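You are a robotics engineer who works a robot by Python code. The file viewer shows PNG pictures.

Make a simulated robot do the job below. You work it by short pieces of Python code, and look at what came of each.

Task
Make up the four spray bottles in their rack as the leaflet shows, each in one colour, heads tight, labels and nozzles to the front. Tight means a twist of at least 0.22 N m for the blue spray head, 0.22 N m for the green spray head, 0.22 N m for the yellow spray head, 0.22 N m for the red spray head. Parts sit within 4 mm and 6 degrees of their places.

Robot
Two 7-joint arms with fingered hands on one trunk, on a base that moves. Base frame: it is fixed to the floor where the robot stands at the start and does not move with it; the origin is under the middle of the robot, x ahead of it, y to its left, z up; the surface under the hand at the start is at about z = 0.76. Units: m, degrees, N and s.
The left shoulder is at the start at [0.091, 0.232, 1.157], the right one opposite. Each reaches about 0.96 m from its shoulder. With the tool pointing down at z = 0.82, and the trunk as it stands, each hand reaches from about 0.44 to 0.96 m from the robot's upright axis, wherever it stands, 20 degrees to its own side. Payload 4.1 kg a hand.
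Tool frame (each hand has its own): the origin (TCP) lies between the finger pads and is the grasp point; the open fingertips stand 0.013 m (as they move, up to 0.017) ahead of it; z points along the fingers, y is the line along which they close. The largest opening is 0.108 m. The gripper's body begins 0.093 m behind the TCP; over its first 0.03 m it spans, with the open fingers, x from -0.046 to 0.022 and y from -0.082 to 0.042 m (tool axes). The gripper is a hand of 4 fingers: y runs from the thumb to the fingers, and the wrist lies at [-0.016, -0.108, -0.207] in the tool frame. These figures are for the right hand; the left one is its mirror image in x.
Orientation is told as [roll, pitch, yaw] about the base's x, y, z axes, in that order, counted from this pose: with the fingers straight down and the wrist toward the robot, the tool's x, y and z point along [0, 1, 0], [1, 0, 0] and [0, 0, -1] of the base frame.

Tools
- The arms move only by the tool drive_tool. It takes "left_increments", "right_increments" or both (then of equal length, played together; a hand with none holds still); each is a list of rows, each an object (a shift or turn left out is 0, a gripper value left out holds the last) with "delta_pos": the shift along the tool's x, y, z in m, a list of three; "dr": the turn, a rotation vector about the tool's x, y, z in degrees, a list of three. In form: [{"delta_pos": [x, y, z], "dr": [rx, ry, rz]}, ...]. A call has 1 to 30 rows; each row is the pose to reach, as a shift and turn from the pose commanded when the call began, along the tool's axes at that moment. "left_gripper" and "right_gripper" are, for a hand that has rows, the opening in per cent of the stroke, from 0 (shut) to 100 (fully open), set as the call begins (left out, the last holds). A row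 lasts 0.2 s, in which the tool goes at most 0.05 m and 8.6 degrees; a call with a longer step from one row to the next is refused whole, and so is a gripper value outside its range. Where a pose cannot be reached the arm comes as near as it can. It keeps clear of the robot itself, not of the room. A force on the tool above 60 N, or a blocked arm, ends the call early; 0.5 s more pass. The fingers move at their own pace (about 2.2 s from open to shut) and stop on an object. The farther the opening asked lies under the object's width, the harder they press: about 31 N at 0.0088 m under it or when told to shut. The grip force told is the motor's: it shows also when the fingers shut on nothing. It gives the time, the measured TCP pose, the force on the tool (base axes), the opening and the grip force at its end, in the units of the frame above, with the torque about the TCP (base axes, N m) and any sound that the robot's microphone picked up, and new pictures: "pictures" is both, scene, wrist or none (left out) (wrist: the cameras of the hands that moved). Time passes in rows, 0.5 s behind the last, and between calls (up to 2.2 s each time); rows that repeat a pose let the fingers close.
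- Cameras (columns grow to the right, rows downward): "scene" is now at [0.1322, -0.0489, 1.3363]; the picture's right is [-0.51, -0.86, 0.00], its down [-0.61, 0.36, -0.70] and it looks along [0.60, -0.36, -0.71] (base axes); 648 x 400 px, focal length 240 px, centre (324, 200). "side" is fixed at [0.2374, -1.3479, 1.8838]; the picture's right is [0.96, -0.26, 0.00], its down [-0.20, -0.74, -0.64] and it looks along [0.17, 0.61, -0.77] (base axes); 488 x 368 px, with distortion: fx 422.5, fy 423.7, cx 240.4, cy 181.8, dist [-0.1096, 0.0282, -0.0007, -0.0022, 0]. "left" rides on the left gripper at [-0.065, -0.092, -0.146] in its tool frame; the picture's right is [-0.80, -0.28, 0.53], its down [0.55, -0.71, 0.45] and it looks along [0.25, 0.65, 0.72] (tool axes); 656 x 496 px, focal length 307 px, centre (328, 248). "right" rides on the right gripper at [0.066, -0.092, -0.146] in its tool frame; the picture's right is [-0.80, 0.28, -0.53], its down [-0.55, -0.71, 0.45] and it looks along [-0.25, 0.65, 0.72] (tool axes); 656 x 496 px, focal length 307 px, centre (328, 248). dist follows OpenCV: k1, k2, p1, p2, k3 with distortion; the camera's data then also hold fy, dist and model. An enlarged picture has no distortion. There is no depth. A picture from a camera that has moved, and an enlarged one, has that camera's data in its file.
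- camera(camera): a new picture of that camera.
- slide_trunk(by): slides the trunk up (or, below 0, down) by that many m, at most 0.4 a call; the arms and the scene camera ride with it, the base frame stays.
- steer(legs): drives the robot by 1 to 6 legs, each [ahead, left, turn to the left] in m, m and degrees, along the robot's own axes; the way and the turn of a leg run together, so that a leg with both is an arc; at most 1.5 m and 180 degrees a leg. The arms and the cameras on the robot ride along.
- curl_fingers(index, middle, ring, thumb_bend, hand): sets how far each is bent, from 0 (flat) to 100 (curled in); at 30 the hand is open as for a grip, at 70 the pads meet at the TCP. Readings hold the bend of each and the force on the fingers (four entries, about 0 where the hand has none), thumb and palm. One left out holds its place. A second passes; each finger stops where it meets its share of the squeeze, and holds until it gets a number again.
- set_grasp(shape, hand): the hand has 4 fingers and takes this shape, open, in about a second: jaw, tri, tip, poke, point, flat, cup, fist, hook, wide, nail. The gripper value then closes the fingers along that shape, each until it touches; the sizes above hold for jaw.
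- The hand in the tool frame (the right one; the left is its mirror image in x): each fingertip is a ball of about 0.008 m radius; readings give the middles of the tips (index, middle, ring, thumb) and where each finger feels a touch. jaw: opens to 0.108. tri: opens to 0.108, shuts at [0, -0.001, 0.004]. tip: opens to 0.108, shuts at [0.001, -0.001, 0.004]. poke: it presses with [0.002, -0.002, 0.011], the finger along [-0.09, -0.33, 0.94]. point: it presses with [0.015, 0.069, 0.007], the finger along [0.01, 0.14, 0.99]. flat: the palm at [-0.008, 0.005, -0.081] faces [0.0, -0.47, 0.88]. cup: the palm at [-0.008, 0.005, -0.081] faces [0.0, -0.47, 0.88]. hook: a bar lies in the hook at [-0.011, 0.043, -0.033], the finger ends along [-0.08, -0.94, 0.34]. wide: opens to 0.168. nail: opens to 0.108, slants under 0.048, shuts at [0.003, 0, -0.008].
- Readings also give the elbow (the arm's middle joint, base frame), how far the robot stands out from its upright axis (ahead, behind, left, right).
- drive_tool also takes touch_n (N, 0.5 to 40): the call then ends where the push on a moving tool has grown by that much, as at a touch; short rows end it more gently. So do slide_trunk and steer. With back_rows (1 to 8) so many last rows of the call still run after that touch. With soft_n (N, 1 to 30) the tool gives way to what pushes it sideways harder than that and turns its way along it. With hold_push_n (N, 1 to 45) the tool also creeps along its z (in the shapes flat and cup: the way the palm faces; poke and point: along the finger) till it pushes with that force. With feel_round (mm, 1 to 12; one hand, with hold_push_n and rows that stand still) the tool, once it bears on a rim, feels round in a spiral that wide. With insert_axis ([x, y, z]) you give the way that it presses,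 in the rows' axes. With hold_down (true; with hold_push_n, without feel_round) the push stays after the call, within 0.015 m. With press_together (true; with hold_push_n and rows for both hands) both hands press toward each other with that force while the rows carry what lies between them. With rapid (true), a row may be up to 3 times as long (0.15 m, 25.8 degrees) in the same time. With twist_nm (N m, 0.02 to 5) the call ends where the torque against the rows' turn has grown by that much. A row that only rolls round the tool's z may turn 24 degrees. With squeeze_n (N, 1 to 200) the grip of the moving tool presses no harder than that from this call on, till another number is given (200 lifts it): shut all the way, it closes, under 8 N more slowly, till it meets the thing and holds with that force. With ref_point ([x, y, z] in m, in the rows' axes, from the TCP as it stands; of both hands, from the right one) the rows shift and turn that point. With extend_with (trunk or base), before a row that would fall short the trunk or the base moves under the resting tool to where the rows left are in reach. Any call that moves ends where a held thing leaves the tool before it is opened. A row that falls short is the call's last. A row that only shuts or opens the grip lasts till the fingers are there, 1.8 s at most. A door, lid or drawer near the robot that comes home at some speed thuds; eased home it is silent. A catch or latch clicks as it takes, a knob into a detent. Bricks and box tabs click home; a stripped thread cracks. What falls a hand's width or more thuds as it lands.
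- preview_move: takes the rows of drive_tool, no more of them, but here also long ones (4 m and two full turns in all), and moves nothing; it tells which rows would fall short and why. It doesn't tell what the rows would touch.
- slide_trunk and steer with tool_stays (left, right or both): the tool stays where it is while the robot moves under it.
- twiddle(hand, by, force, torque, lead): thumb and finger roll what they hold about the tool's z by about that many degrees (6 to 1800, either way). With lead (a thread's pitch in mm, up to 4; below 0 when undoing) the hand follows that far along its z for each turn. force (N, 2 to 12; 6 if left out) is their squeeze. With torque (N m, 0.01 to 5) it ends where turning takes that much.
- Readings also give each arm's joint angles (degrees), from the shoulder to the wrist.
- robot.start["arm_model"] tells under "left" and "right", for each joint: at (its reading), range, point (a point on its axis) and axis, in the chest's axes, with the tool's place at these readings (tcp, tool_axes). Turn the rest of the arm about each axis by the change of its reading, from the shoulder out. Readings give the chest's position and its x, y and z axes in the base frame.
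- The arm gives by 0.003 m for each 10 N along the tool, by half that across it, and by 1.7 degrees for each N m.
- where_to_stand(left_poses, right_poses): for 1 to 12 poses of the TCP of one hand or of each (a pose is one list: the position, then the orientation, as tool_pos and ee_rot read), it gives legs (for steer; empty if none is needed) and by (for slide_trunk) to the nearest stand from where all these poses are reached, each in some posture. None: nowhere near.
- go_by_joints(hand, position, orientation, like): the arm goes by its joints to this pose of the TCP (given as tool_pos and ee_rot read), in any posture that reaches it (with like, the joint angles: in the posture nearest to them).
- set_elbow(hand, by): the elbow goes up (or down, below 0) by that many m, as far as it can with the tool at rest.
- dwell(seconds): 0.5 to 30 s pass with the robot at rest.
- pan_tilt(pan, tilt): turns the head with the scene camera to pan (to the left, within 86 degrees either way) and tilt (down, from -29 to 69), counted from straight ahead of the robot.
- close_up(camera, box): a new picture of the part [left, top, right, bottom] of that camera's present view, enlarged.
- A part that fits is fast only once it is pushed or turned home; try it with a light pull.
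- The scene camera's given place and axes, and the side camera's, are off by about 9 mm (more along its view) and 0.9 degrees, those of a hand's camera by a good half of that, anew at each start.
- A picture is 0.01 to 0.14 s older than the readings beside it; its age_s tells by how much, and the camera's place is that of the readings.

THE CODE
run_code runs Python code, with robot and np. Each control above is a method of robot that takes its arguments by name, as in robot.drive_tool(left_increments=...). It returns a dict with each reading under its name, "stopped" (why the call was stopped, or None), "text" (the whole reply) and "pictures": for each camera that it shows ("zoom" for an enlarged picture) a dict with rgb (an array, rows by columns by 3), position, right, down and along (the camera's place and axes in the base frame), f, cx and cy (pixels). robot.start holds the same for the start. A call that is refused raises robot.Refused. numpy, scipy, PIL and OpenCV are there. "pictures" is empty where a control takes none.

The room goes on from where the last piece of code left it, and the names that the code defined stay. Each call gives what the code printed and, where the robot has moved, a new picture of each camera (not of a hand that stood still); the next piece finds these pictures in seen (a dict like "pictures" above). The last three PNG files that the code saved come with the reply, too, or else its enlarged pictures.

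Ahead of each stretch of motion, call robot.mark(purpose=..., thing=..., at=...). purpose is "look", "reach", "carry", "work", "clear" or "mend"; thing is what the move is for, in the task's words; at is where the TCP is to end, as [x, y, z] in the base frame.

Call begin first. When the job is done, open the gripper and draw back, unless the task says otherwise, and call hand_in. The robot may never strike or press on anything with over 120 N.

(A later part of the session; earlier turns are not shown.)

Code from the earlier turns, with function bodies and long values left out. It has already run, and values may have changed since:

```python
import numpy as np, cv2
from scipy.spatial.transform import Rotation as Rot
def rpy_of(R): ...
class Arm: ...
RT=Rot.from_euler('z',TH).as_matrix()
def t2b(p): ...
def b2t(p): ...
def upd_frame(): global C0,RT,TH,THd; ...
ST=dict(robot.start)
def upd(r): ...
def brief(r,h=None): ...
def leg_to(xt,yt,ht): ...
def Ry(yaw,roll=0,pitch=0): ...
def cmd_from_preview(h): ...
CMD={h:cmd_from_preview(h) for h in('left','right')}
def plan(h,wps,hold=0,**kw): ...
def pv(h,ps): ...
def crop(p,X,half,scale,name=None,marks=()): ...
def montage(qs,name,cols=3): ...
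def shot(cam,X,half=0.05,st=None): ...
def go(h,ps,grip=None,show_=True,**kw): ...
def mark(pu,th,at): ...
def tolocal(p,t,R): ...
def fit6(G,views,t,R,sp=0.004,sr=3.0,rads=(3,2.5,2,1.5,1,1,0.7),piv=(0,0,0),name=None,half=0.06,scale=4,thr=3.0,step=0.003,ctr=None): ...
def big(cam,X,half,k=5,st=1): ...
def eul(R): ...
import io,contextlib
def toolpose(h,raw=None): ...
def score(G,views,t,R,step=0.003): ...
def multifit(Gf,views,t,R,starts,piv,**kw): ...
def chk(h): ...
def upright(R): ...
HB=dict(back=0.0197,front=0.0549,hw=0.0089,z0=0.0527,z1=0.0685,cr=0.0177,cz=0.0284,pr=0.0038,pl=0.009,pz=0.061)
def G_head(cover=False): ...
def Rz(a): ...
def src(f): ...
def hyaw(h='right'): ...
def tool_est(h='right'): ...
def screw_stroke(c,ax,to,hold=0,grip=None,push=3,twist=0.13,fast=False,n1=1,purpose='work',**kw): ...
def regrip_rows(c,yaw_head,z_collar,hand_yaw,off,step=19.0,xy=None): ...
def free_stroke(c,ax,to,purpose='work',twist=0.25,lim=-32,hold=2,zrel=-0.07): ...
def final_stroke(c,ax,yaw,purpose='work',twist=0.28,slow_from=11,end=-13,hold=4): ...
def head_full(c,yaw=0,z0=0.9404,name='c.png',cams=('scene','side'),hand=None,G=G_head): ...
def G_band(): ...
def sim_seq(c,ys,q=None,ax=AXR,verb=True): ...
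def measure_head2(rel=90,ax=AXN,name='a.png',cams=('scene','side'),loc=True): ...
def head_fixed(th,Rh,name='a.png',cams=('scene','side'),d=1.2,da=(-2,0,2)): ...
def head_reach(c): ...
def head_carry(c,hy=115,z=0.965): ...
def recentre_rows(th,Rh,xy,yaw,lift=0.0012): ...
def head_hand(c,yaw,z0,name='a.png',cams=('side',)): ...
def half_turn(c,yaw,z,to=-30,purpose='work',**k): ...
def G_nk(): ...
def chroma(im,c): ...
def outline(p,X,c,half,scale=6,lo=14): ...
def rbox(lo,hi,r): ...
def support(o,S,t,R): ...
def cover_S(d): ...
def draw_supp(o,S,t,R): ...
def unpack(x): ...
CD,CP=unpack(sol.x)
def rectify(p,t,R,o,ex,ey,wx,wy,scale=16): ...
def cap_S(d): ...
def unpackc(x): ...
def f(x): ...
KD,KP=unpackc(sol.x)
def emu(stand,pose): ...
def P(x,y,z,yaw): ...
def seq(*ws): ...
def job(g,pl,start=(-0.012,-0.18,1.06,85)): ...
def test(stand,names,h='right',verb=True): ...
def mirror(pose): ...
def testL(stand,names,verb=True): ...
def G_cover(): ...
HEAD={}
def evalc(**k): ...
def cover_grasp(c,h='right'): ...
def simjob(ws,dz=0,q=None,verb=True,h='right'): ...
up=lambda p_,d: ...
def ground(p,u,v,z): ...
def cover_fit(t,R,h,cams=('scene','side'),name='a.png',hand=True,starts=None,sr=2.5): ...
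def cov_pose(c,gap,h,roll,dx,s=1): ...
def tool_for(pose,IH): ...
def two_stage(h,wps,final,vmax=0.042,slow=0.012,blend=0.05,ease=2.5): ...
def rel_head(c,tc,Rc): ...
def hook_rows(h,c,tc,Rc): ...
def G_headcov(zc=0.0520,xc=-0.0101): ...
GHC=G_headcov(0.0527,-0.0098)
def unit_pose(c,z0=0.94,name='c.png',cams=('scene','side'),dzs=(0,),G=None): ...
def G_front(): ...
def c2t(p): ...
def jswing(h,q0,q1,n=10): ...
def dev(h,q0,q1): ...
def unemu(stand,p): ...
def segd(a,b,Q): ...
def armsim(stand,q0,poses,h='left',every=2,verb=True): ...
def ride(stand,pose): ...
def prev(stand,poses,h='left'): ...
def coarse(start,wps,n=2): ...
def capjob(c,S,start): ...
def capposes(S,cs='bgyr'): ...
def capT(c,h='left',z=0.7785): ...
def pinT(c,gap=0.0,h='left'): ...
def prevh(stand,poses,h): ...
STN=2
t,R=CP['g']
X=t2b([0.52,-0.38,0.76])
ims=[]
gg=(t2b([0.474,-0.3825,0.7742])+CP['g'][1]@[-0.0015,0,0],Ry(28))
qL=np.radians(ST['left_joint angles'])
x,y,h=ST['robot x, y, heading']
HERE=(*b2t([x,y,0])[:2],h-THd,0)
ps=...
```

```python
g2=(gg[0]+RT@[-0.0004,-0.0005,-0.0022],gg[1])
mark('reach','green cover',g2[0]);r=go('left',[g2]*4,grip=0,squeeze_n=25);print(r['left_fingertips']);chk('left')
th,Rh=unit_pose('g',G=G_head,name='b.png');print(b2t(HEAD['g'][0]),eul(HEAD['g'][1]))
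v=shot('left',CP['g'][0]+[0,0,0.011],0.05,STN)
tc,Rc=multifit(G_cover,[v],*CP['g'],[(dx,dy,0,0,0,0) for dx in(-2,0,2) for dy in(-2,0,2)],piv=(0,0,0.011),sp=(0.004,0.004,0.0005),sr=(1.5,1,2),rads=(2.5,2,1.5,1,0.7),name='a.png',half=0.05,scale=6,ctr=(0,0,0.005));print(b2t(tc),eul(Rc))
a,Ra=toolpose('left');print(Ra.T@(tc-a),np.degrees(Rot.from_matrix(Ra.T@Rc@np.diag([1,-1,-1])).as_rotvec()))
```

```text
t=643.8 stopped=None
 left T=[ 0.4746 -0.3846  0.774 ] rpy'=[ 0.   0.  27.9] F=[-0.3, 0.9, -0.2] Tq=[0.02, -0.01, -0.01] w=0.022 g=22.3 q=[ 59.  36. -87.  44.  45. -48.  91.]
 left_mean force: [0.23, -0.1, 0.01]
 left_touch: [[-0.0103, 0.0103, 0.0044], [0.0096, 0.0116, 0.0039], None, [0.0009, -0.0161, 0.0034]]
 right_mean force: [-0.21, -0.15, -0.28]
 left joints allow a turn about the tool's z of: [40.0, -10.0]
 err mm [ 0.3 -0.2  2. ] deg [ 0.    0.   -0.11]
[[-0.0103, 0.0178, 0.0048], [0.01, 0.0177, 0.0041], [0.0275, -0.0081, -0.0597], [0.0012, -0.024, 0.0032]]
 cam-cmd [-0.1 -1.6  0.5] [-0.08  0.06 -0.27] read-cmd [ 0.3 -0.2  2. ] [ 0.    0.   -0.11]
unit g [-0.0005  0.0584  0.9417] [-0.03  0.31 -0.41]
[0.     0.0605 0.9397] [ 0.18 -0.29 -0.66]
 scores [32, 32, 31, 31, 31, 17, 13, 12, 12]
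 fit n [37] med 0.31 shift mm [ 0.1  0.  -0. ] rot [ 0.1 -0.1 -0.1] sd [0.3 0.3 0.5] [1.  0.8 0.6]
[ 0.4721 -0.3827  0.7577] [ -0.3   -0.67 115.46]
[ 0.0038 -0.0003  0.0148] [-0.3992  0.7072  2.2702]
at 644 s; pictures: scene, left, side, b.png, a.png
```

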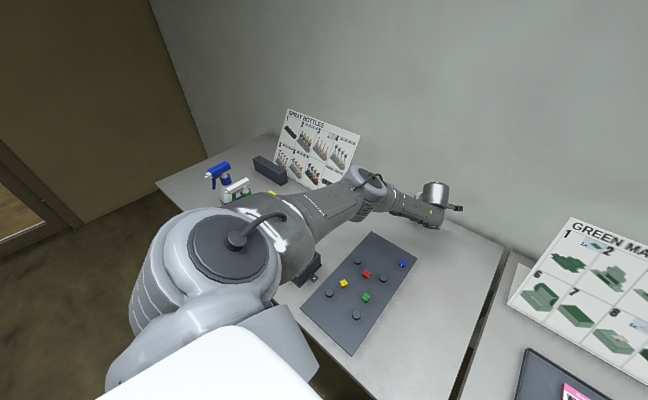

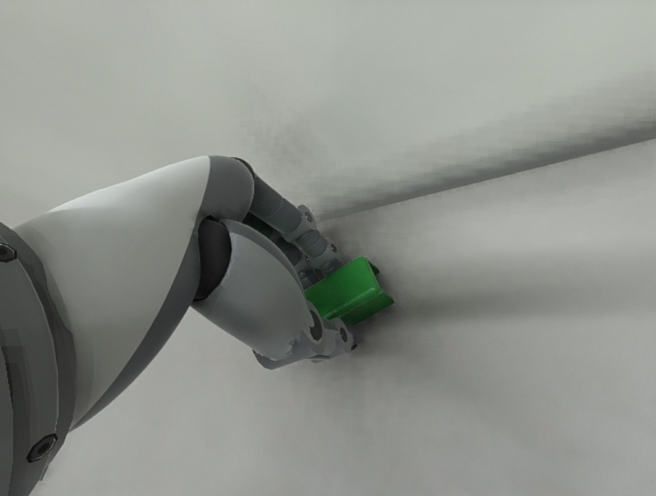

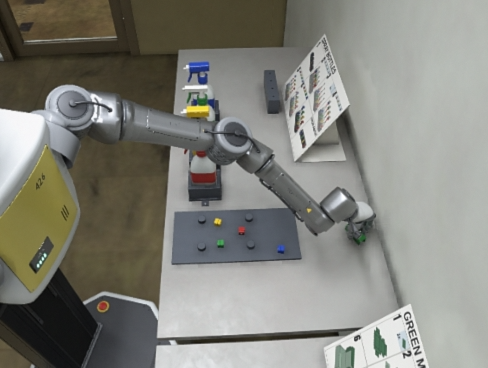

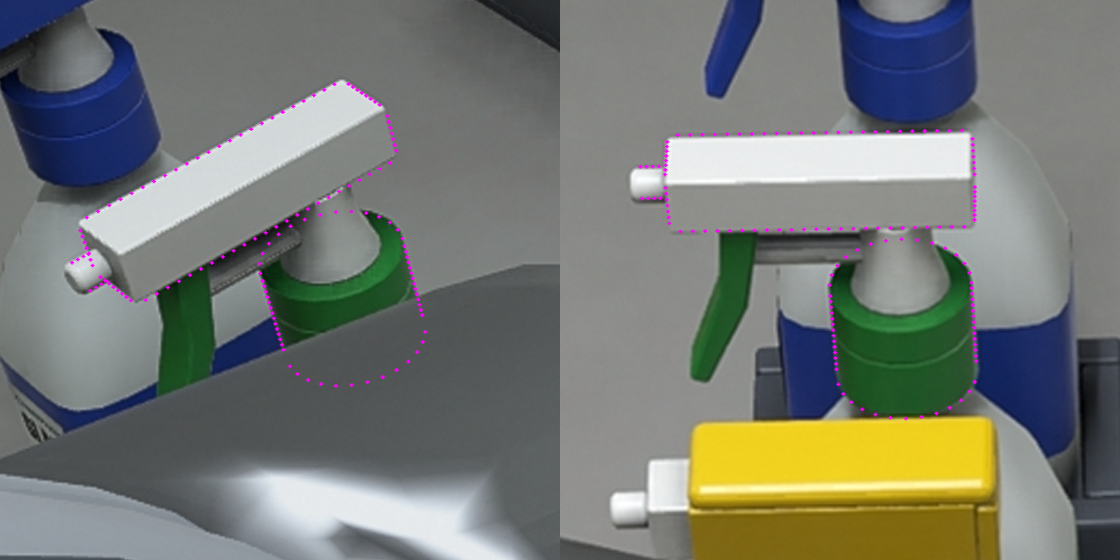

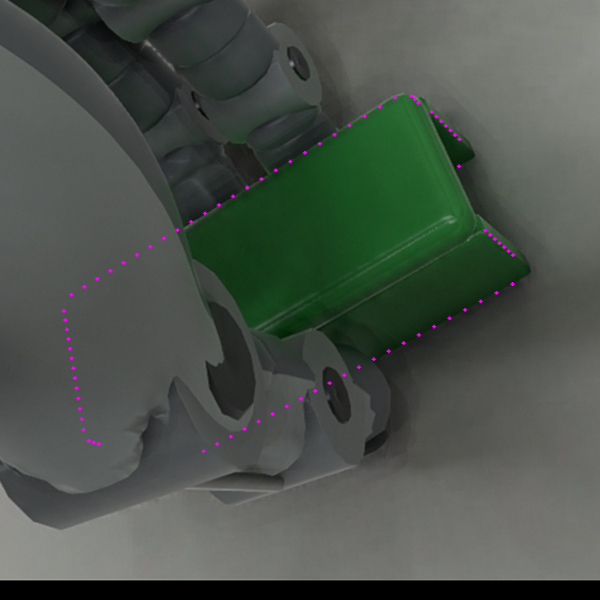

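```python
IHL=(np.array([0.003,-0.0005,0.015]),np.diag([1.,-1,-1]))
hov=tool_for(cov_pose('g',0.0025,0.009,11,0.002,-1),IHL);print(b2t(hov[0]),rpy_of(RT.T@hov[1]))
ps=two_stage('left',[(g2[0]+RT@[-0.01,0,0.07],g2[1]),P(0.33,-0.27,1.03,-12),(t2b([0.10,0.0,1.10]),Rot.from_matrix([Ry(-75),hov[1]]).mean().as_matrix()),up(hov,0.045)],hov,vmax=0.046,slow=0.012,blend=[0.04,0.12,0.06,0.03,0.03])
qL=np.radians(ST['left_joint angles']);armsim(HERE,qL,ps,every=3)
if pv('left',ps):
    mark('carry','green cover',hov[0]);r=go('left',ps);chk('left');print(r['left_fingertips'])
```

```text
[-0.0111  0.0555  1.0337] [  0.      11.     -90.6617]
[ 0.472 -0.384  0.79 ] 28 [ 60.  37. -86.  48.  45. -51.  92.] e0.000 el [ 0.08 -0.3   1.13] d 0.179
[ 0.424 -0.35   0.898] 16 [ 62.  60. -84.  83.  43. -56.  89.] e0.000 el [ 0.05 -0.17  1.21] d 0.203
[ 0.351 -0.286  0.992] -6 [ 63.  83. -84. 105.  52. -43.  67.] e0.000 el [-0.02 -0.07  1.3 ] d 0.258
[ 0.274 -0.204  1.046] -29 [ 68. 102. -86. 112.  87. -32.  15.] e0.000 el [-0.11 -0.03  1.37] d 0.294
[ 0.198 -0.115  1.07 ] -53 [ 69. 112. -84. 103. 130. -46. -47.] e0.000 el [-0.17 -0.01  1.4 ] d 0.302
[ 0.119 -0.024  1.093] -76 [ 70. 117. -86.  92. 143. -70. -84.] e0.000 el [-0.21 -0.01  1.41] d 0.312
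[0.018 0.041 1.084] -89 [  68.  126.  -91.   94.  141.  -77. -103.] e0.000 el [-0.27 -0.01  1.42] d 0.302
[-0.011  0.055  1.051] -91 [  67.  127.  -97.   96.  140.  -73. -109.] e0.000 el [-0.27 -0.01  1.42] d 0.271
[-0.011  0.055  1.036] -91 [  66.  126.  -99.   96.  141.  -71. -110.] e0.000 el [-0.27 -0.01  1.42] d 0.257
[-0.011  0.055  1.034] -91 [  66.  126.  -99.   96.  141.  -70. -111.] e0.000 el [-0.26 -0.01  1.42] d 0.255
26 rows: every row is in reach
t=650.2 stopped=None
 left T=[-0.0104  0.055   1.0338] rpy'=[  0.   10.9 -90.5] F=[0.1, 0.3, 0.1] Tq=[0.01, -0.04, 0.0] w=0.0192 g=25.7 q=[  68.  125. -100.   95.  141.  -71. -110.]
 left_touch: [[-0.0094, 0.0123, 0.0041], [0.0103, 0.0119, 0.0038], None, [0.0013, -0.0138, 0.0027]]
 left joints allow a turn about the tool's z of: [110.0, -120.0]
 err mm [ 0.7 -0.4  0.1] deg [-0.1   0.    0.15]
 cam-cmd [ 1.6  1.  -0.3] [0.01 0.03 0.16] read-cmd [ 0.7 -0.4  0.1] [-0.1   0.    0.15]
[[-0.0098, 0.0165, 0.0039], [0.0108, 0.0174, 0.0031], [0.0272, -0.0043, -0.0713], [0.0015, -0.0203, 0.0027]]
at 650 s; pictures: scene, left, side
```

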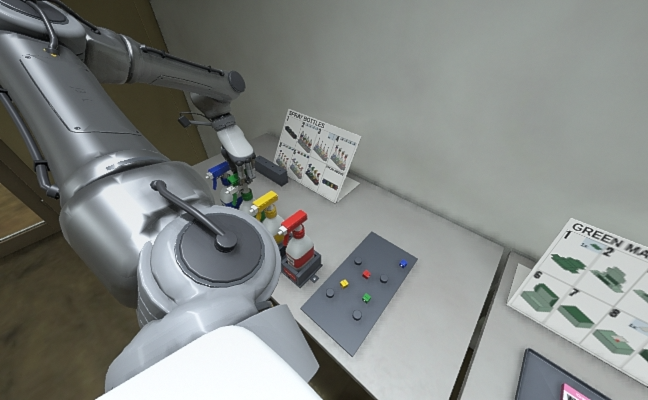

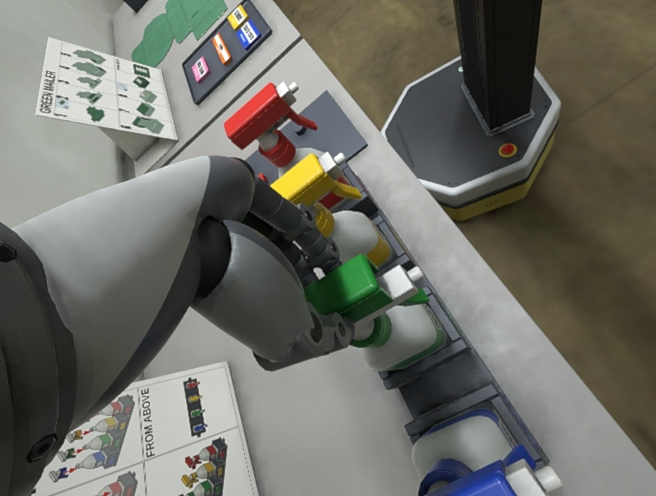

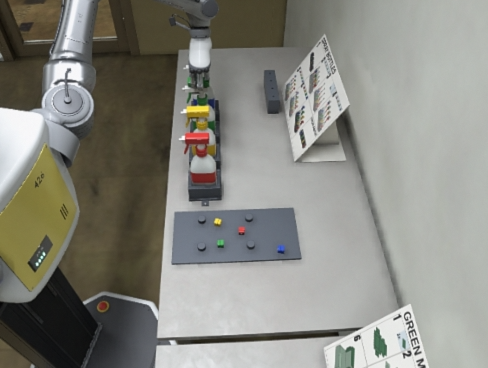

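```python
def align(v,Gf,t,R,piv=(-0.03,0,0.06),sp=0.002,rng=1.5,rads=(2,1.5,1,0.7),half=0.05,scale=5):
    """shift the camera so that the known model lies on its picture"""
    G=Gf();res=[];piv=np.array(piv)
    for a in(-rng,0,rng):
        for b in(-rng,0,rng):
            d=(a*np.array(v['right'])+b*np.array(v['down']))*1e-3
            with contextlib.redirect_stdout(io.StringIO()):t2,R2=fit6(G,[v],t+d,R,piv=piv,sp=sp,sr=0.02,rads=rads)
            res.append((score(G,[v],t2,R2),t2))
    res.sort(key=lambda x:-x[0]);d=res[0][1]-t;ray=t+R@piv-v['position'];L=np.linalg.norm(ray);ray/=L
    if L>0.4:d=d-ray*(d@ray)
    w=dict(v);w['position']=v['position']-d;print(' align',v['cam'],(RT.T@d*1e3).round(1),[round(x[0]) for x in res[:9:2]])
    G.addview('v0',w,0);G.views['v0']['p']=tolocal(w,t,R);S_=G.samples('v0',0.002)
    return w,crop(w,t+R@piv,half,scale,marks=[S_['X']@R.T+t] if S_ else [])
th,Rh=HEAD['g'];X=th+Rh@[-0.02,0,0.07]
vs=[big('scene',X,0.06,6,STN),big('side',X,0.06,6,STN),shot('left',X+Rh@[-0.015,0,-0.01],0.06,STN)]
o=[align(v,G_head,th,Rh) for v in vs];montage([x[1] for x in o],'b.png');va=[x[0] for x in o]
a,Ra=tool_est('left');t,R=a+Ra@IHL[0],Ra@IHL[1]
starts=[(dx,dy,dz,0,0,da) for dx,dy,dz in((0,0,0),(1.5,0,0),(-1.5,0,0),(0,1.5,0),(0,-1.5,0),(0,0,1.5),(0,0,-1.5)) for da in(-3,0,3)]
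tc,Rc=multifit(G_cover,va,t,R,starts,piv=(0,0,0.011),sp=0.002,sr=2.5,rads=(2.5,2,1.5,1,0.7),name='a.png',half=0.05,scale=6,ctr=(0,0,0.005));rel_head('g',t,R);rel_head('g',tc,Rc)
```

```text
align scene [0.8 0.4 1. ] [76, 75, 75, 74, 34]
 align side [-0.3 -0.1 -0. ] [64, 64, 64, 64, 64]
 align left [ 0.5 -1.3  0.5] [52, 50, 50, 49, 28]
 scores [97, 95, 94, 94, 94, 93, 93, 93, 93, 92, 86, 80, 80, 80, 80, 80, 79, 79, 79, 79, 79]
 fit n [47, 46, 37] med 0.52 shift mm [-0. -0.  0.] rot [ 0.3 -0.1 -0.1] sd [0.1 0.1 0.1] [1.2 0.4 0.3]
 in head frame mm [-7.1 -1.4 79.2] rot [11.   0.   0.1]
 in head frame mm [-7.3 -0.4 78.9] rot [12.2 -0.9 -1.8]
at 650 s; pictures: b.png, a.png
```

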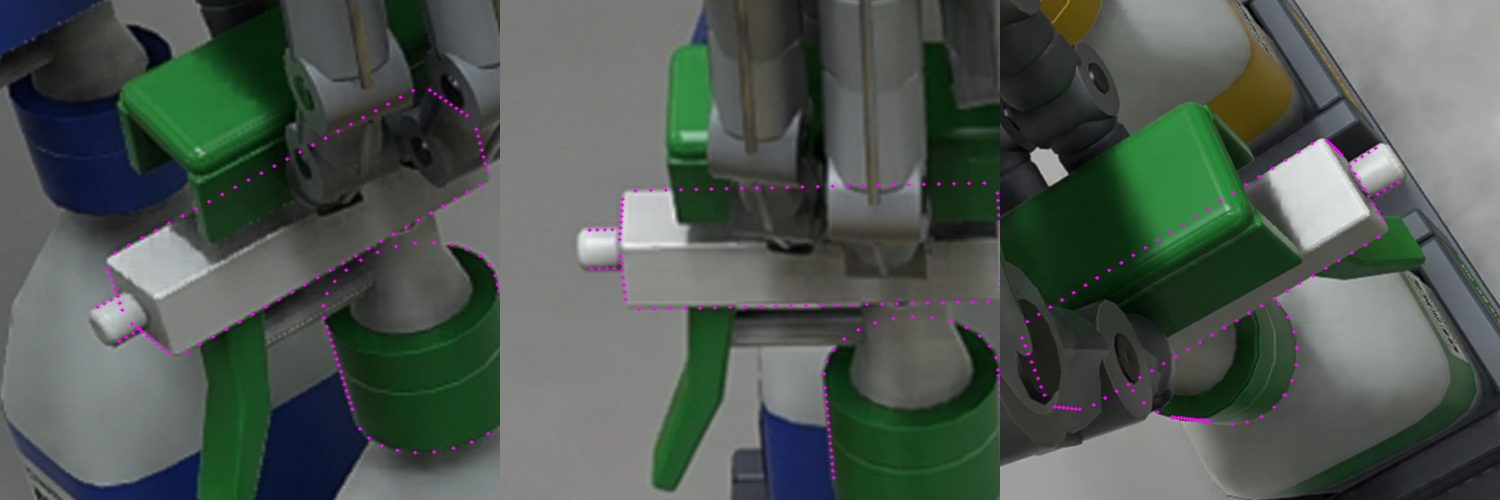

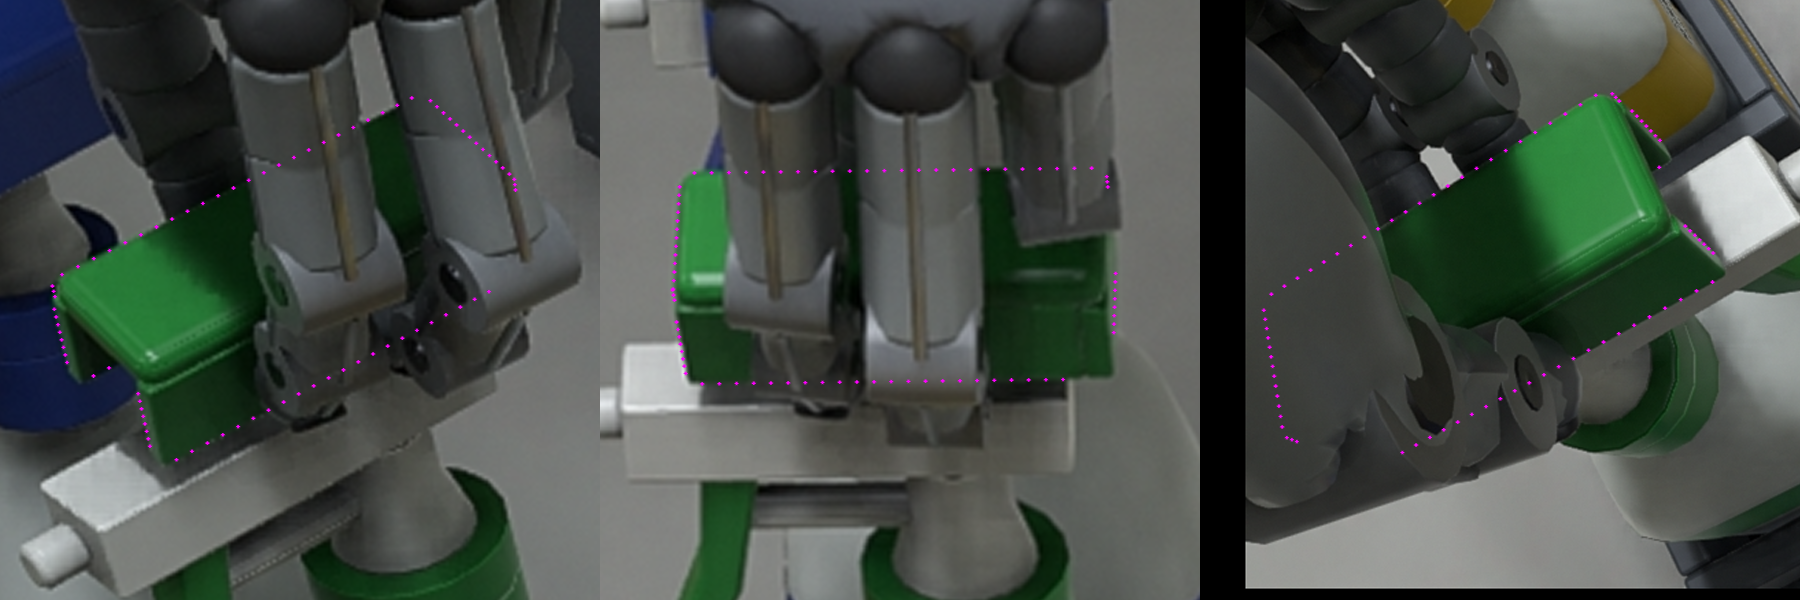

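```python
ps=hook_rows('left','g',tc,Rc)
mark('carry','green cover',ps[-1][0]);r=go('left',ps,touch_n=5);print(r.get('heard'))
tb,Rb=unit_pose('g',name='b.png')
if r.get('heard') and 'snap' in r['heard']:
    p0=CMD['left'];mark('work','green cover',p0[0]+[0,0,0.004])
    r=go('left',[up(p0,0.0015),up(p0,0.003),up(p0,0.0045)])
    tb,Rb=unit_pose('g',dzs=(0,2,4))
```

```text
t=654.5 stopped=stopped in row 17 (left hand): the force on the tool changed by as much as was asked; the commanded pose now lies on the row's line, as far along as the tool got
 left T=[-0.0127  0.0582  1.0079] rpy'=[ -1.2  -0.9 -88.9] F=[-0.2, -1.3, 1.9] Tq=[-0.02, -0.02, 0.11] w=0.0193 g=25.0 q=[  68.  118. -110.   80.  157.  -79. -124.]
 left_touch: [[-0.0103, 0.0123, 0.0037], [0.0107, 0.0115, 0.0039], None, [0.0017, -0.0151, 0.0024]]
 left joints allow a turn about the tool's z of: [80.0, -130.0]
 heard: snap
 stopped in row 17 (left hand): the force on the tool changed by as much as was asked; the commanded pose now lies on the row's line, as far along as the tool got
 err mm [ 0.8 -0.9  2.9] deg [ 0.28 -0.06  0.21]
snap
unit g [-0.0004  0.0592  0.9422] [ 0.47  0.53 -0.11]
t=655.6 stopped=None
 left T=[-0.0118  0.0581  1.0114] rpy'=[ -1.2  -0.9 -89. ] F=[-0.4, -0.1, 0.2] Tq=[0.01, -0.04, 0.03] w=0.0193 g=24.7 q=[  68.  118. -109.   80.  157.  -79. -124.]
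 left_touch: [[-0.0091, 0.0123, 0.0033], [0.0097, 0.0117, 0.0032], None, [0.0012, -0.0153, 0.0031]]
 left joints allow a turn about the tool's z of: [80.0, -130.0]
 err mm [ 1.7 -0.9  0.8] deg [ 0.28 -0.07  0.11]
unit g [-0.0001  0.0598  0.9442] [ 0.2   0.68 -0.11]
at 656 s; pictures: scene, left, side, b.png, c.png
```

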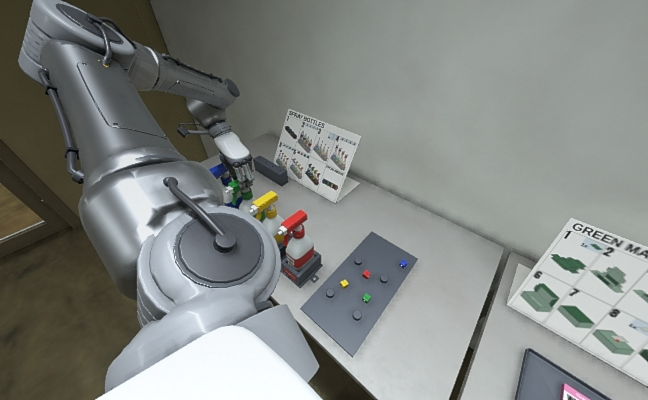

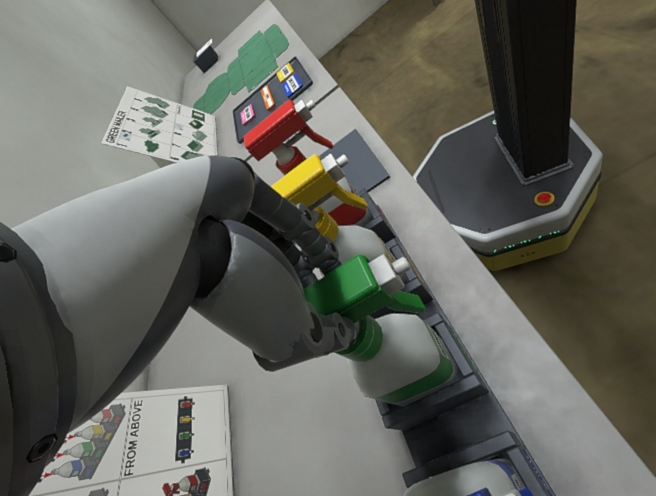

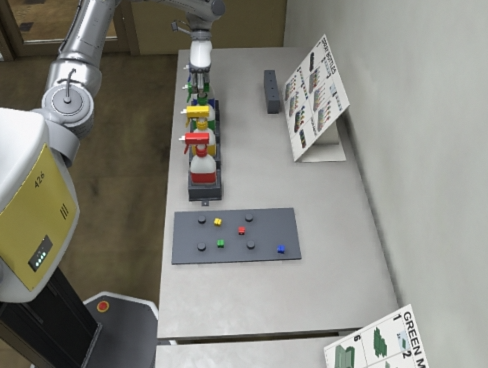

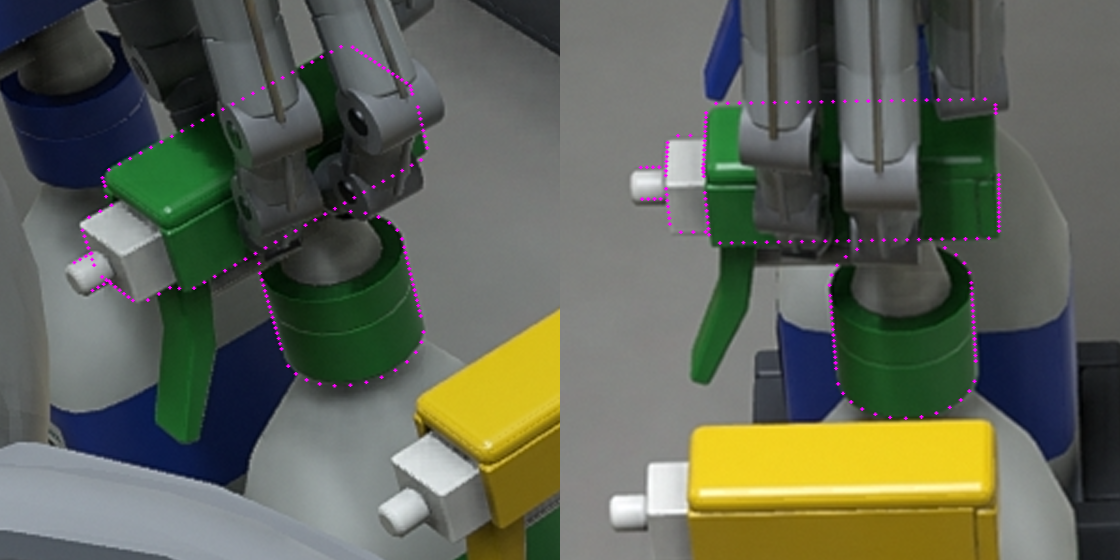

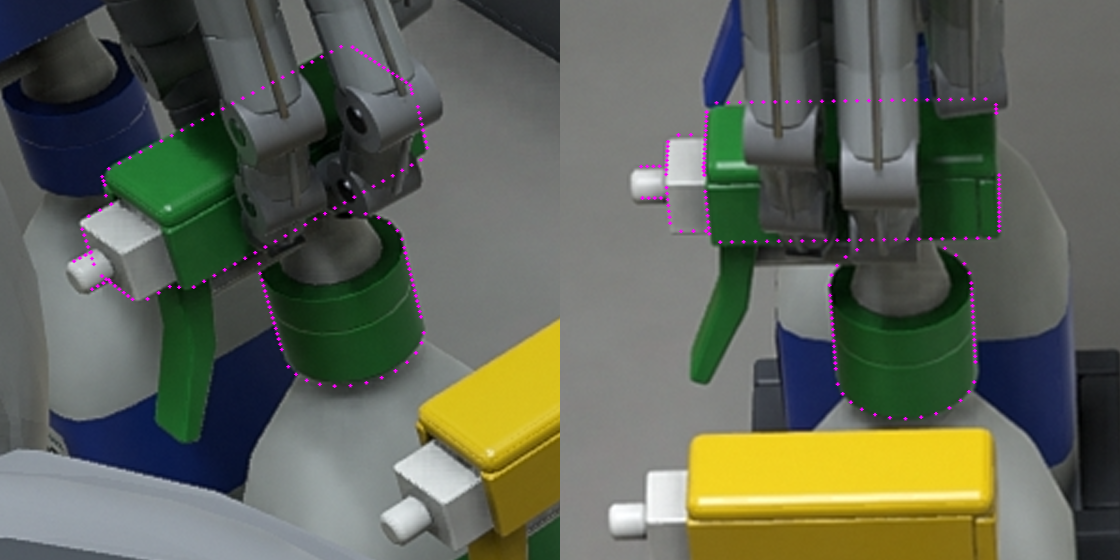

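```python
p1=CMD['left'];pd=(p1[0]+RT@[-0.0004,0.0003,-0.004],p1[1])
mark('work','green cover',pd[0])
r=go('left',[(p1[0]+(pd[0]-p1[0])*u,p1[1]) for u in (0.45,0.85,1)])
mark('clear','green cover',pd[0])
r=go('left',[pd],grip=46)
th,Rh=HEAD['g'];X=th+Rh@[-0.02,0,0.05]
vs=[big('scene',X,0.06,6,STN),big('side',X,0.06,6,STN),shot('left',X+Rh@[-0.015,0,0],0.06,STN)]
vs[0]['position']=vs[0]['position']-RT@[0.0008,0.0004,0.001]
tb,Rb=multifit(GHC,vs,th,upright(Rh),[(dx,dy,0,0,0,da) for dx,dy in((0,0),(1.5,0),(-1.5,0),(0,1.5),(0,-1.5)) for da in(-1,1)],piv=(0,0,0.03),sp=(0.002,0.002,0.001),sr=(0.5,0.5,3),rads=(2,1.5,1,0.7),name='a.png',half=0.06,scale=5,ctr=(-0.015,0,0.04));print(b2t(tb),eul(Rb))
```

```text
t=656.8 stopped=None
 left T=[-0.0134  0.0588  1.0074] rpy'=[ -1.2  -0.9 -89. ] F=[0.4, -0.1, 1.8] Tq=[-0.01, -0.01, 0.06] w=0.0194 g=25.7 q=[  68.  118. -110.   80.  157.  -79. -124.]
 left_touch: [[-0.009, 0.0114, 0.0045], [0.0091, 0.0112, 0.0043], None, [0.001, -0.0153, 0.0028]]
 left joints allow a turn about the tool's z of: [80.0, -130.0]
 err mm [ 0.5 -0.6  0.8] deg [ 0.28 -0.07  0.11]
t=658.4 stopped=None
 left T=[-0.013   0.0604  1.0063] rpy'=[ -1.2  -1.  -89.1] F=[0.4, 0.3, 0.1] Tq=[-0.02, -0.01, 0.01] w=0.049 g=0.0 q=[  68.  118. -110.   80.  157.  -79. -124.]
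 left_mean force: [0.1, -0.43, 1.02]
 right_mean force: [-0.05, 0.06, -0.12]
 left joints allow a turn about the tool's z of: [80.0, -130.0]
 err mm [ 0.9  1.1 -0.3] deg [ 0.18 -0.07  0.01]
 scores [178, 177, 169, 167, 167, 167, 166, 164, 157, 155]
 fit n [96, 109, 66] med 0.70 shift mm [0. 0. 0.] rot [ 0.3  0.  -0.1] sd [0.1 0.1 0.1] [0.2 0.1 0.2]
[-0.0005  0.0589  0.9416] [1.15 0.2  0.15]
at 658 s; pictures: scene, left, side, a.png
```

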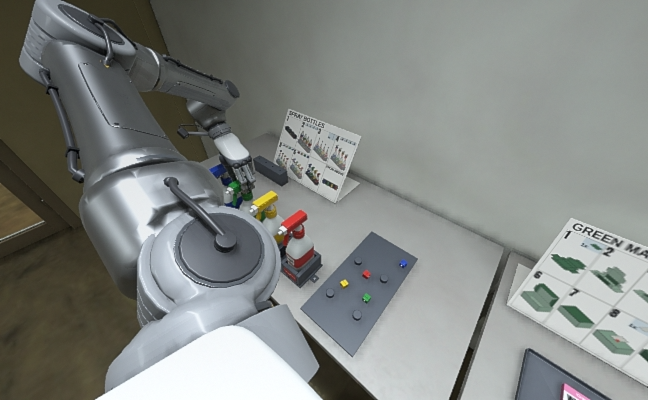

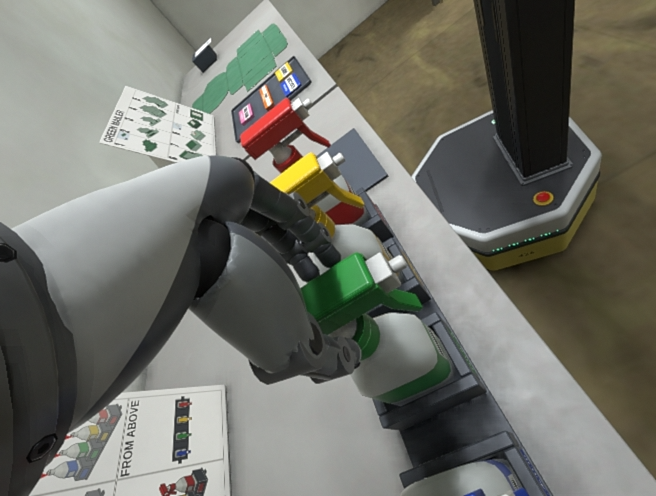

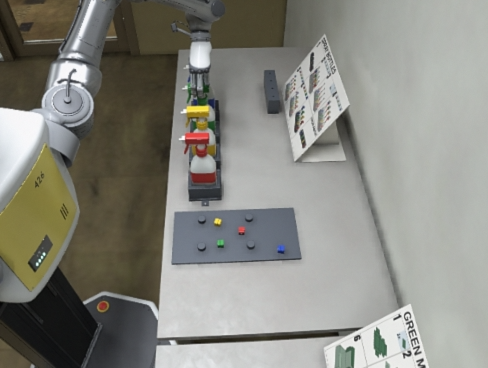

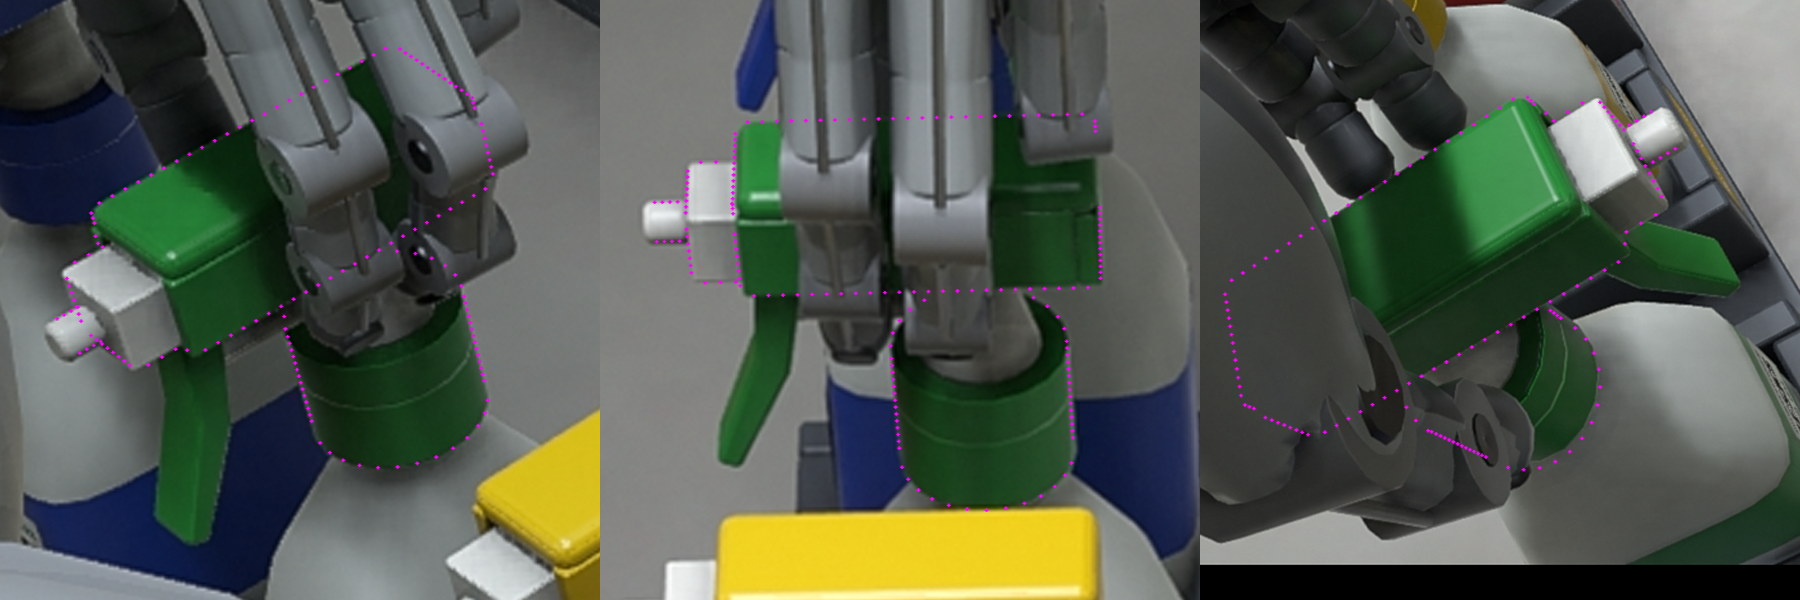

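```python
S2=(-0.60,-0.55,18,0)
p0=CMD['left'];end=P(0.06,-0.17,1.09,-50)
ps=plan('left',[up(p0,0.075),end],blend=0.04,vmax=0.045)
if pv('left',ps):
    mark('clear','green cover',end[0]);r=go('left',ps)
    leg=leg_to(*S2[:3]);print(leg)
    mark('reach','yellow nozzle cap',capT('y')[0])
    r=upd(robot.steer(legs=[leg],tool_stays='left'));print(r['stopped'],r['t'],b2t([*r['robot x, y, heading'][:2],0]),r['robot x, y, heading'][2]-THd)
    for h in('left','right'):CMD[h]=cmd_from_preview(h);brief(r,h)
```

```text
10 rows: every row is in reach
t=661.1 stopped=None
 left T=[ 0.0623 -0.1691  1.0907] rpy'=[ -0.1  -0.1 -50.3] F=[0.4, 0.7, 0.1] Tq=[0.03, -0.01, 0.01] w=0.0491 g=0.1 q=[ 55. 132. -74. 131. 137. -32. -45.]
 left joints allow a turn about the tool's z of: [180.0, -20.0]
 err mm [2.3 0.9 0.7] deg [-0.14  0.01 -0.31]
[-0.17888074830556355, 0.03047893127319113, 33.109419483672845]
None 666.5 [-0.5911 -0.5533  0.    ] 18.890580516327162
t=666.5 stopped=None
 left T=[ 0.0633 -0.167   1.0897] rpy'=[  0.   -0.1 -49.5] F=[0.0, 0.4, 0.0] Tq=[-0.01, -0.01, 0.0] w=0.0491 g=0.2 q=[ 76.  51. -60.  83. 102. -63. -24.]
t=666.5 stopped=None
 right T=[ 0.0526 -0.9217  1.0711] rpy'=[-0.   0.2 14.2] F=[-0.3, 0.4, 0.0] Tq=[0.01, 0.01, 0.02] w=0.0495 g=0.1 q=[  5. 123. -38. 124.  61. -17.  60.]
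at 666 s; pictures: scene, right, left, side
```

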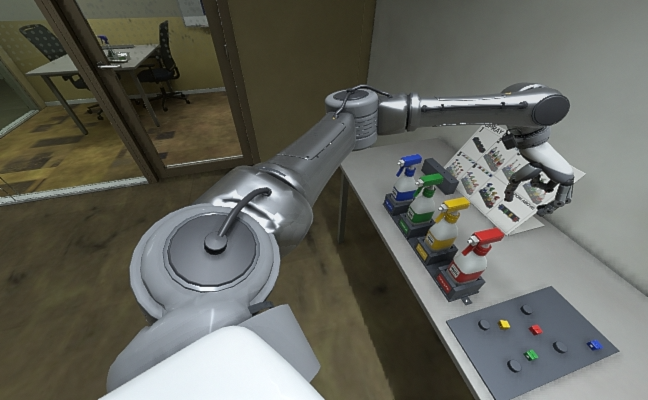

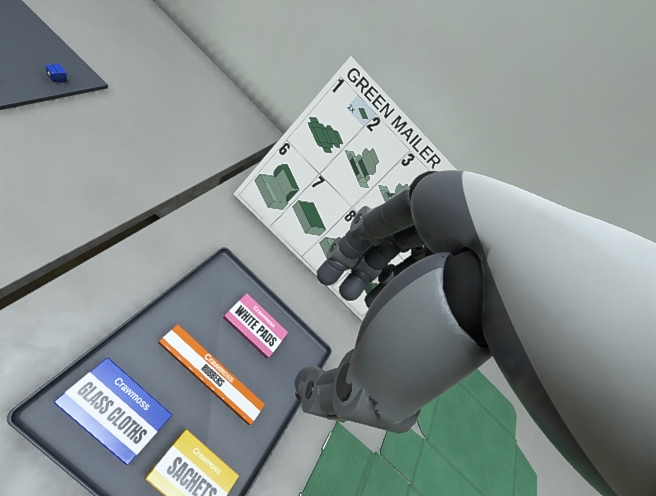

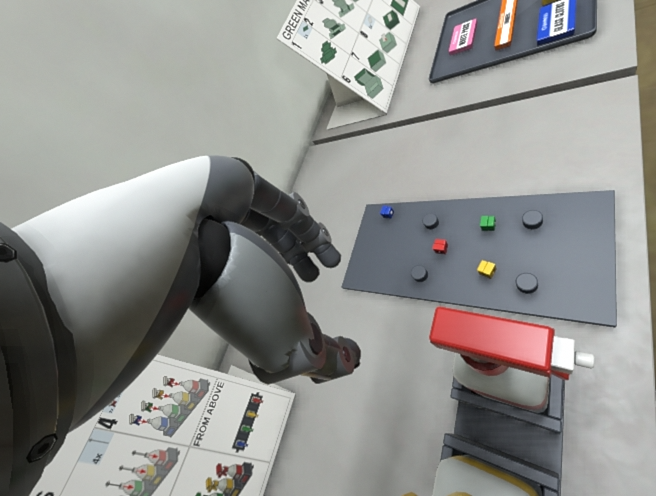

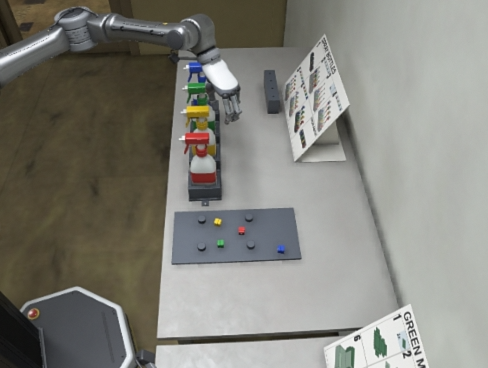

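```python
print(HB)
def G_cap():
    W_,Ls,Ln,rr=KD;w=W_/2;G=Model();fr=G.frame(0,0,0,0)
    G.box('blk.a',fr,[-Ls,-w,-w],[0,w,w],0.0004,skipbottom=False,crease=True)
    G.box('nos.a',fr,[-Ls-Ln,-w,-w],[-Ls,w,w],rr,skipbottom=False)
    return G
KC=np.array([-0.0096,0,0])
def cap_fit(t,R,views,name='a.png',sp=0.002,sr=3,d=1.5,das=(-4,0,4),dz=True):
    off=[(0,0,0),(d,0,0),(-d,0,0),(0,d,0),(0,-d,0)]+([(0,0,d),(0,0,-d)] if dz else [])
    t,R=multifit(G_cap,views,t,R,[(*o,0,0,da) for o in off for da in das],piv=KC,sp=sp,sr=sr,rads=(2,1.5,1,0.7),step=0.0015,name=name,half=0.025,scale=10,ctr=KC)
    print('cap centre',b2t(t+R@KC),eul(R));return t,R
for c,nm in(('y','a.png'),('r','b.png')):
    t,R=KP[c];X=t+R@KC;vs=[shot('left',X,0.03,STN),big('scene',X,0.03,6,STN),big('side',X,0.03,6,STN)]
    print(b2t(X),eul(R));cap_fit(t,R,vs,nm,sp=(0.002,0.002,0.0005),sr=(0.2,0.2,3),dz=False)
```

```text
{'back': 0.0197, 'front': 0.0549, 'hw': 0.0089, 'z0': 0.0527, 'z1': 0.0685, 'cr': 0.0177, 'cz': 0.0284, 'pr': 0.0038, 'pl': 0.009, 'pz': 0.061}
[ 0.0413 -0.3256  0.7741] [  0.     0.   161.87]
 scores [79, 79, 79, 79, 79, 79, 79, 79, 79, 79, 79, 79, 79, 78, 78]
 fit n [102, 96, 75] med 0.88 shift mm [-0.   0.   0.1] rot [-0.  -0.  -0.1] sd [0.1 0.1 0.2] [0.2 0.2 0.4]
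cap centre [ 0.0417 -0.3251  0.7751] [  0.04   0.08 162.54]
[ 0.114  -0.3608  0.7741] [ 0.    0.   85.31]
 scores [74, 74, 74, 73, 73, 73, 73, 73, 73, 73, 73, 73, 72, 72, 72]
 fit n [102, 77, 66] med 0.75 shift mm [-0.   0.   0.1] rot [-0.  -0.1  0.2] sd [0.1 0.1 0.2] [0.2 0.2 0.5]
cap centre [ 0.1145 -0.36    0.775 ] [-0.14  0.   85.85]
at 666 s; pictures: a.png, b.png
```

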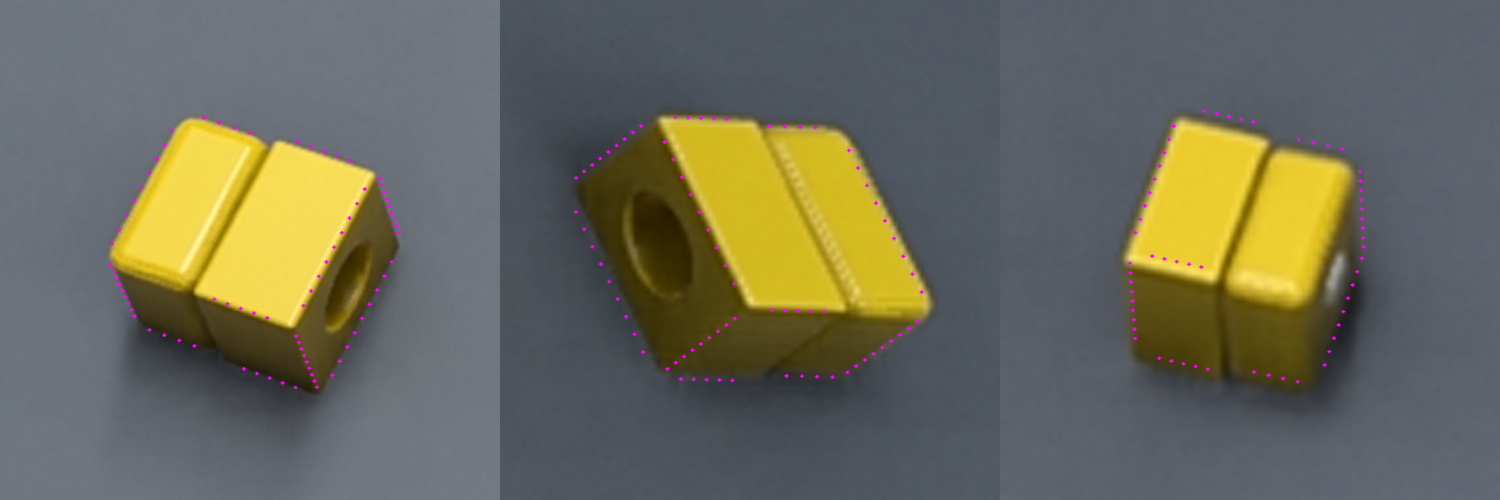

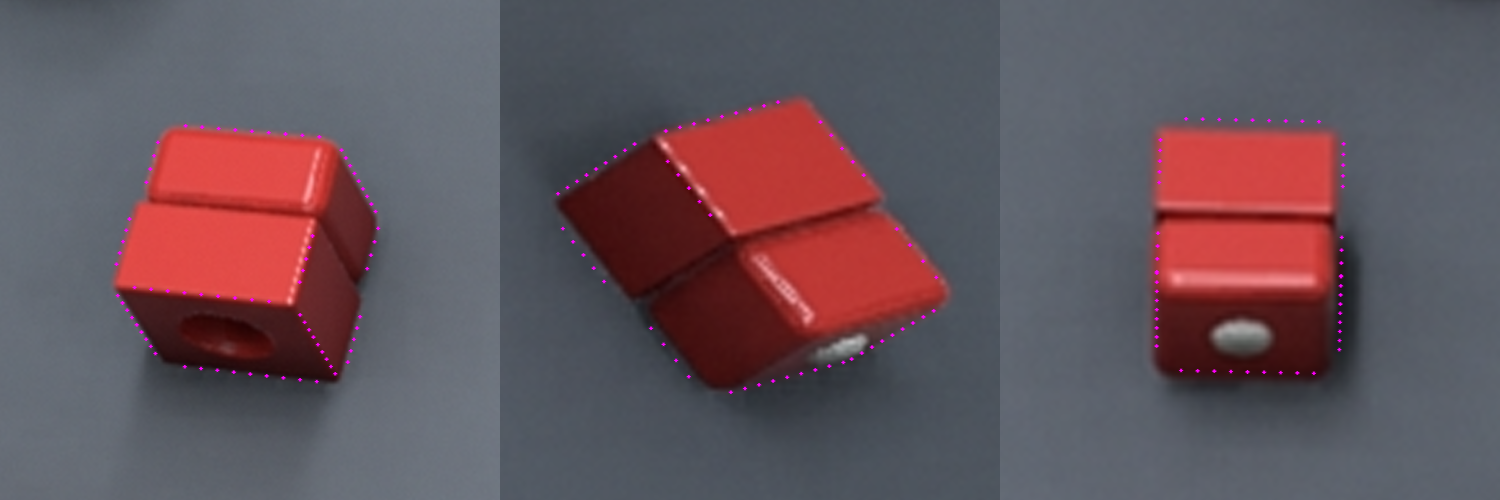

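```python
KD=np.array([0.018,0.010,0.009,0.0023]);KC=np.array([-0.0095,0,0])
for c,X,ps_ in(('y',[0.0414,-0.3254,0.7741],162.3),('r',[0.1142,-0.3605,0.7741],85.6)):KP[c]=(t2b(X)-Rz(ps_)@KC,Rz(ps_))
mark('reach','yellow nozzle cap',capT('y')[0])
r=upd(robot.set_grasp(shape='tip',hand='left'));print(r['left_fingertips'],r['left_width']);CMD['left']=cmd_from_preview('left')
x,y,h=ST['robot x, y, heading'];HERE=(*b2t([x,y,0])[:2],h-THd,0);qL=np.radians(ST['left_joint angles'])
g=capT('y',z=0.78);ps=two_stage('left',[P(0.07,-0.32,1.07,15),up(g,0.12)],g,vmax=0.044,slow=0.012,blend=[0.08,0.04,0.04]);pv('left',ps);armsim(HERE,qL,ps);
```

```text
[[0.0003, 0.0567, 0.0051], [0.0091, -0.0052, -0.046], [0.0264, -0.0081, -0.0603], [0.0063, -0.061, 0.0021]] 0.1037
28 rows: every row is in reach
[ 0.064 -0.176  1.088] -46 [ 76.  51. -62.  85.  98. -60. -18.] e0.000 el [-0.33 -0.    1.27] d 0.283
[ 0.065 -0.2    1.085] -35 [ 76.  51. -66.  92.  87. -55.   2.] e0.000 el [-0.34 -0.    1.28] d 0.285
[ 0.066 -0.236  1.081] -20 [ 77.  49. -69.  99.  70. -56.  31.] e0.000 el [-0.33 -0.01  1.27] d 0.277
[ 0.067 -0.27   1.073] -5 [ 77.  45. -71. 103.  56. -65.  56.] e0.000 el [-0.31 -0.03  1.26] d 0.274
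[ 0.066 -0.297  1.057] 11 [ 77.  39. -73. 103.  48. -76.  76.] e0.000 el [-0.28 -0.06  1.24] d 0.267
[ 0.063 -0.315  1.03 ] 26 [ 76.  33. -75. 101.  44. -87.  92.] e0.000 el [-0.26 -0.09  1.22] d 0.251
[ 0.057 -0.322  0.992] 41 [ 74.  27. -76.  97.  41. -96. 106.] e0.000 el [-0.25 -0.12  1.2 ] d 0.226
[ 0.049 -0.324  0.946] 57 [  70.   22.  -77.   90.   40. -102.  118.] e0.000 el [-0.25 -0.15  1.16] d 0.200
[ 0.043 -0.325  0.895] 70 [  67.   16.  -78.   82.   40. -105.  128.] e0.000 el [-0.25 -0.18  1.13] d 0.179
[ 0.041 -0.325  0.853] 72 [  65.   13.  -80.   77.   38. -102.  130.] e0.000 el [-0.25 -0.19  1.11] d 0.168
[ 0.041 -0.325  0.83 ] 72 [  63.   12.  -81.   74.   37. -100.  130.] e0.000 el [-0.26 -0.2   1.1 ] d 0.164
[ 0.041 -0.325  0.807] 72 [ 62.  11. -83.  70.  37. -97. 130.] e0.000 el [-0.26 -0.21  1.09] d 0.162
[ 0.041 -0.325  0.79 ] 72 [ 61.  10. -84.  68.  36. -95. 130.] e0.000 el [-0.26 -0.21  1.09] d 0.162
[ 0.041 -0.325  0.782] 72 [ 61.   9. -84.  66.  36. -94. 130.] e0.000 el [-0.26 -0.22  1.08] d 0.162
[ 0.041 -0.325  0.78 ] 72 [ 61.   9. -85.  66.  36. -94. 130.] e0.000 el [-0.26 -0.22  1.08] d 0.162
at 667 s; pictures: scene, left, side
```

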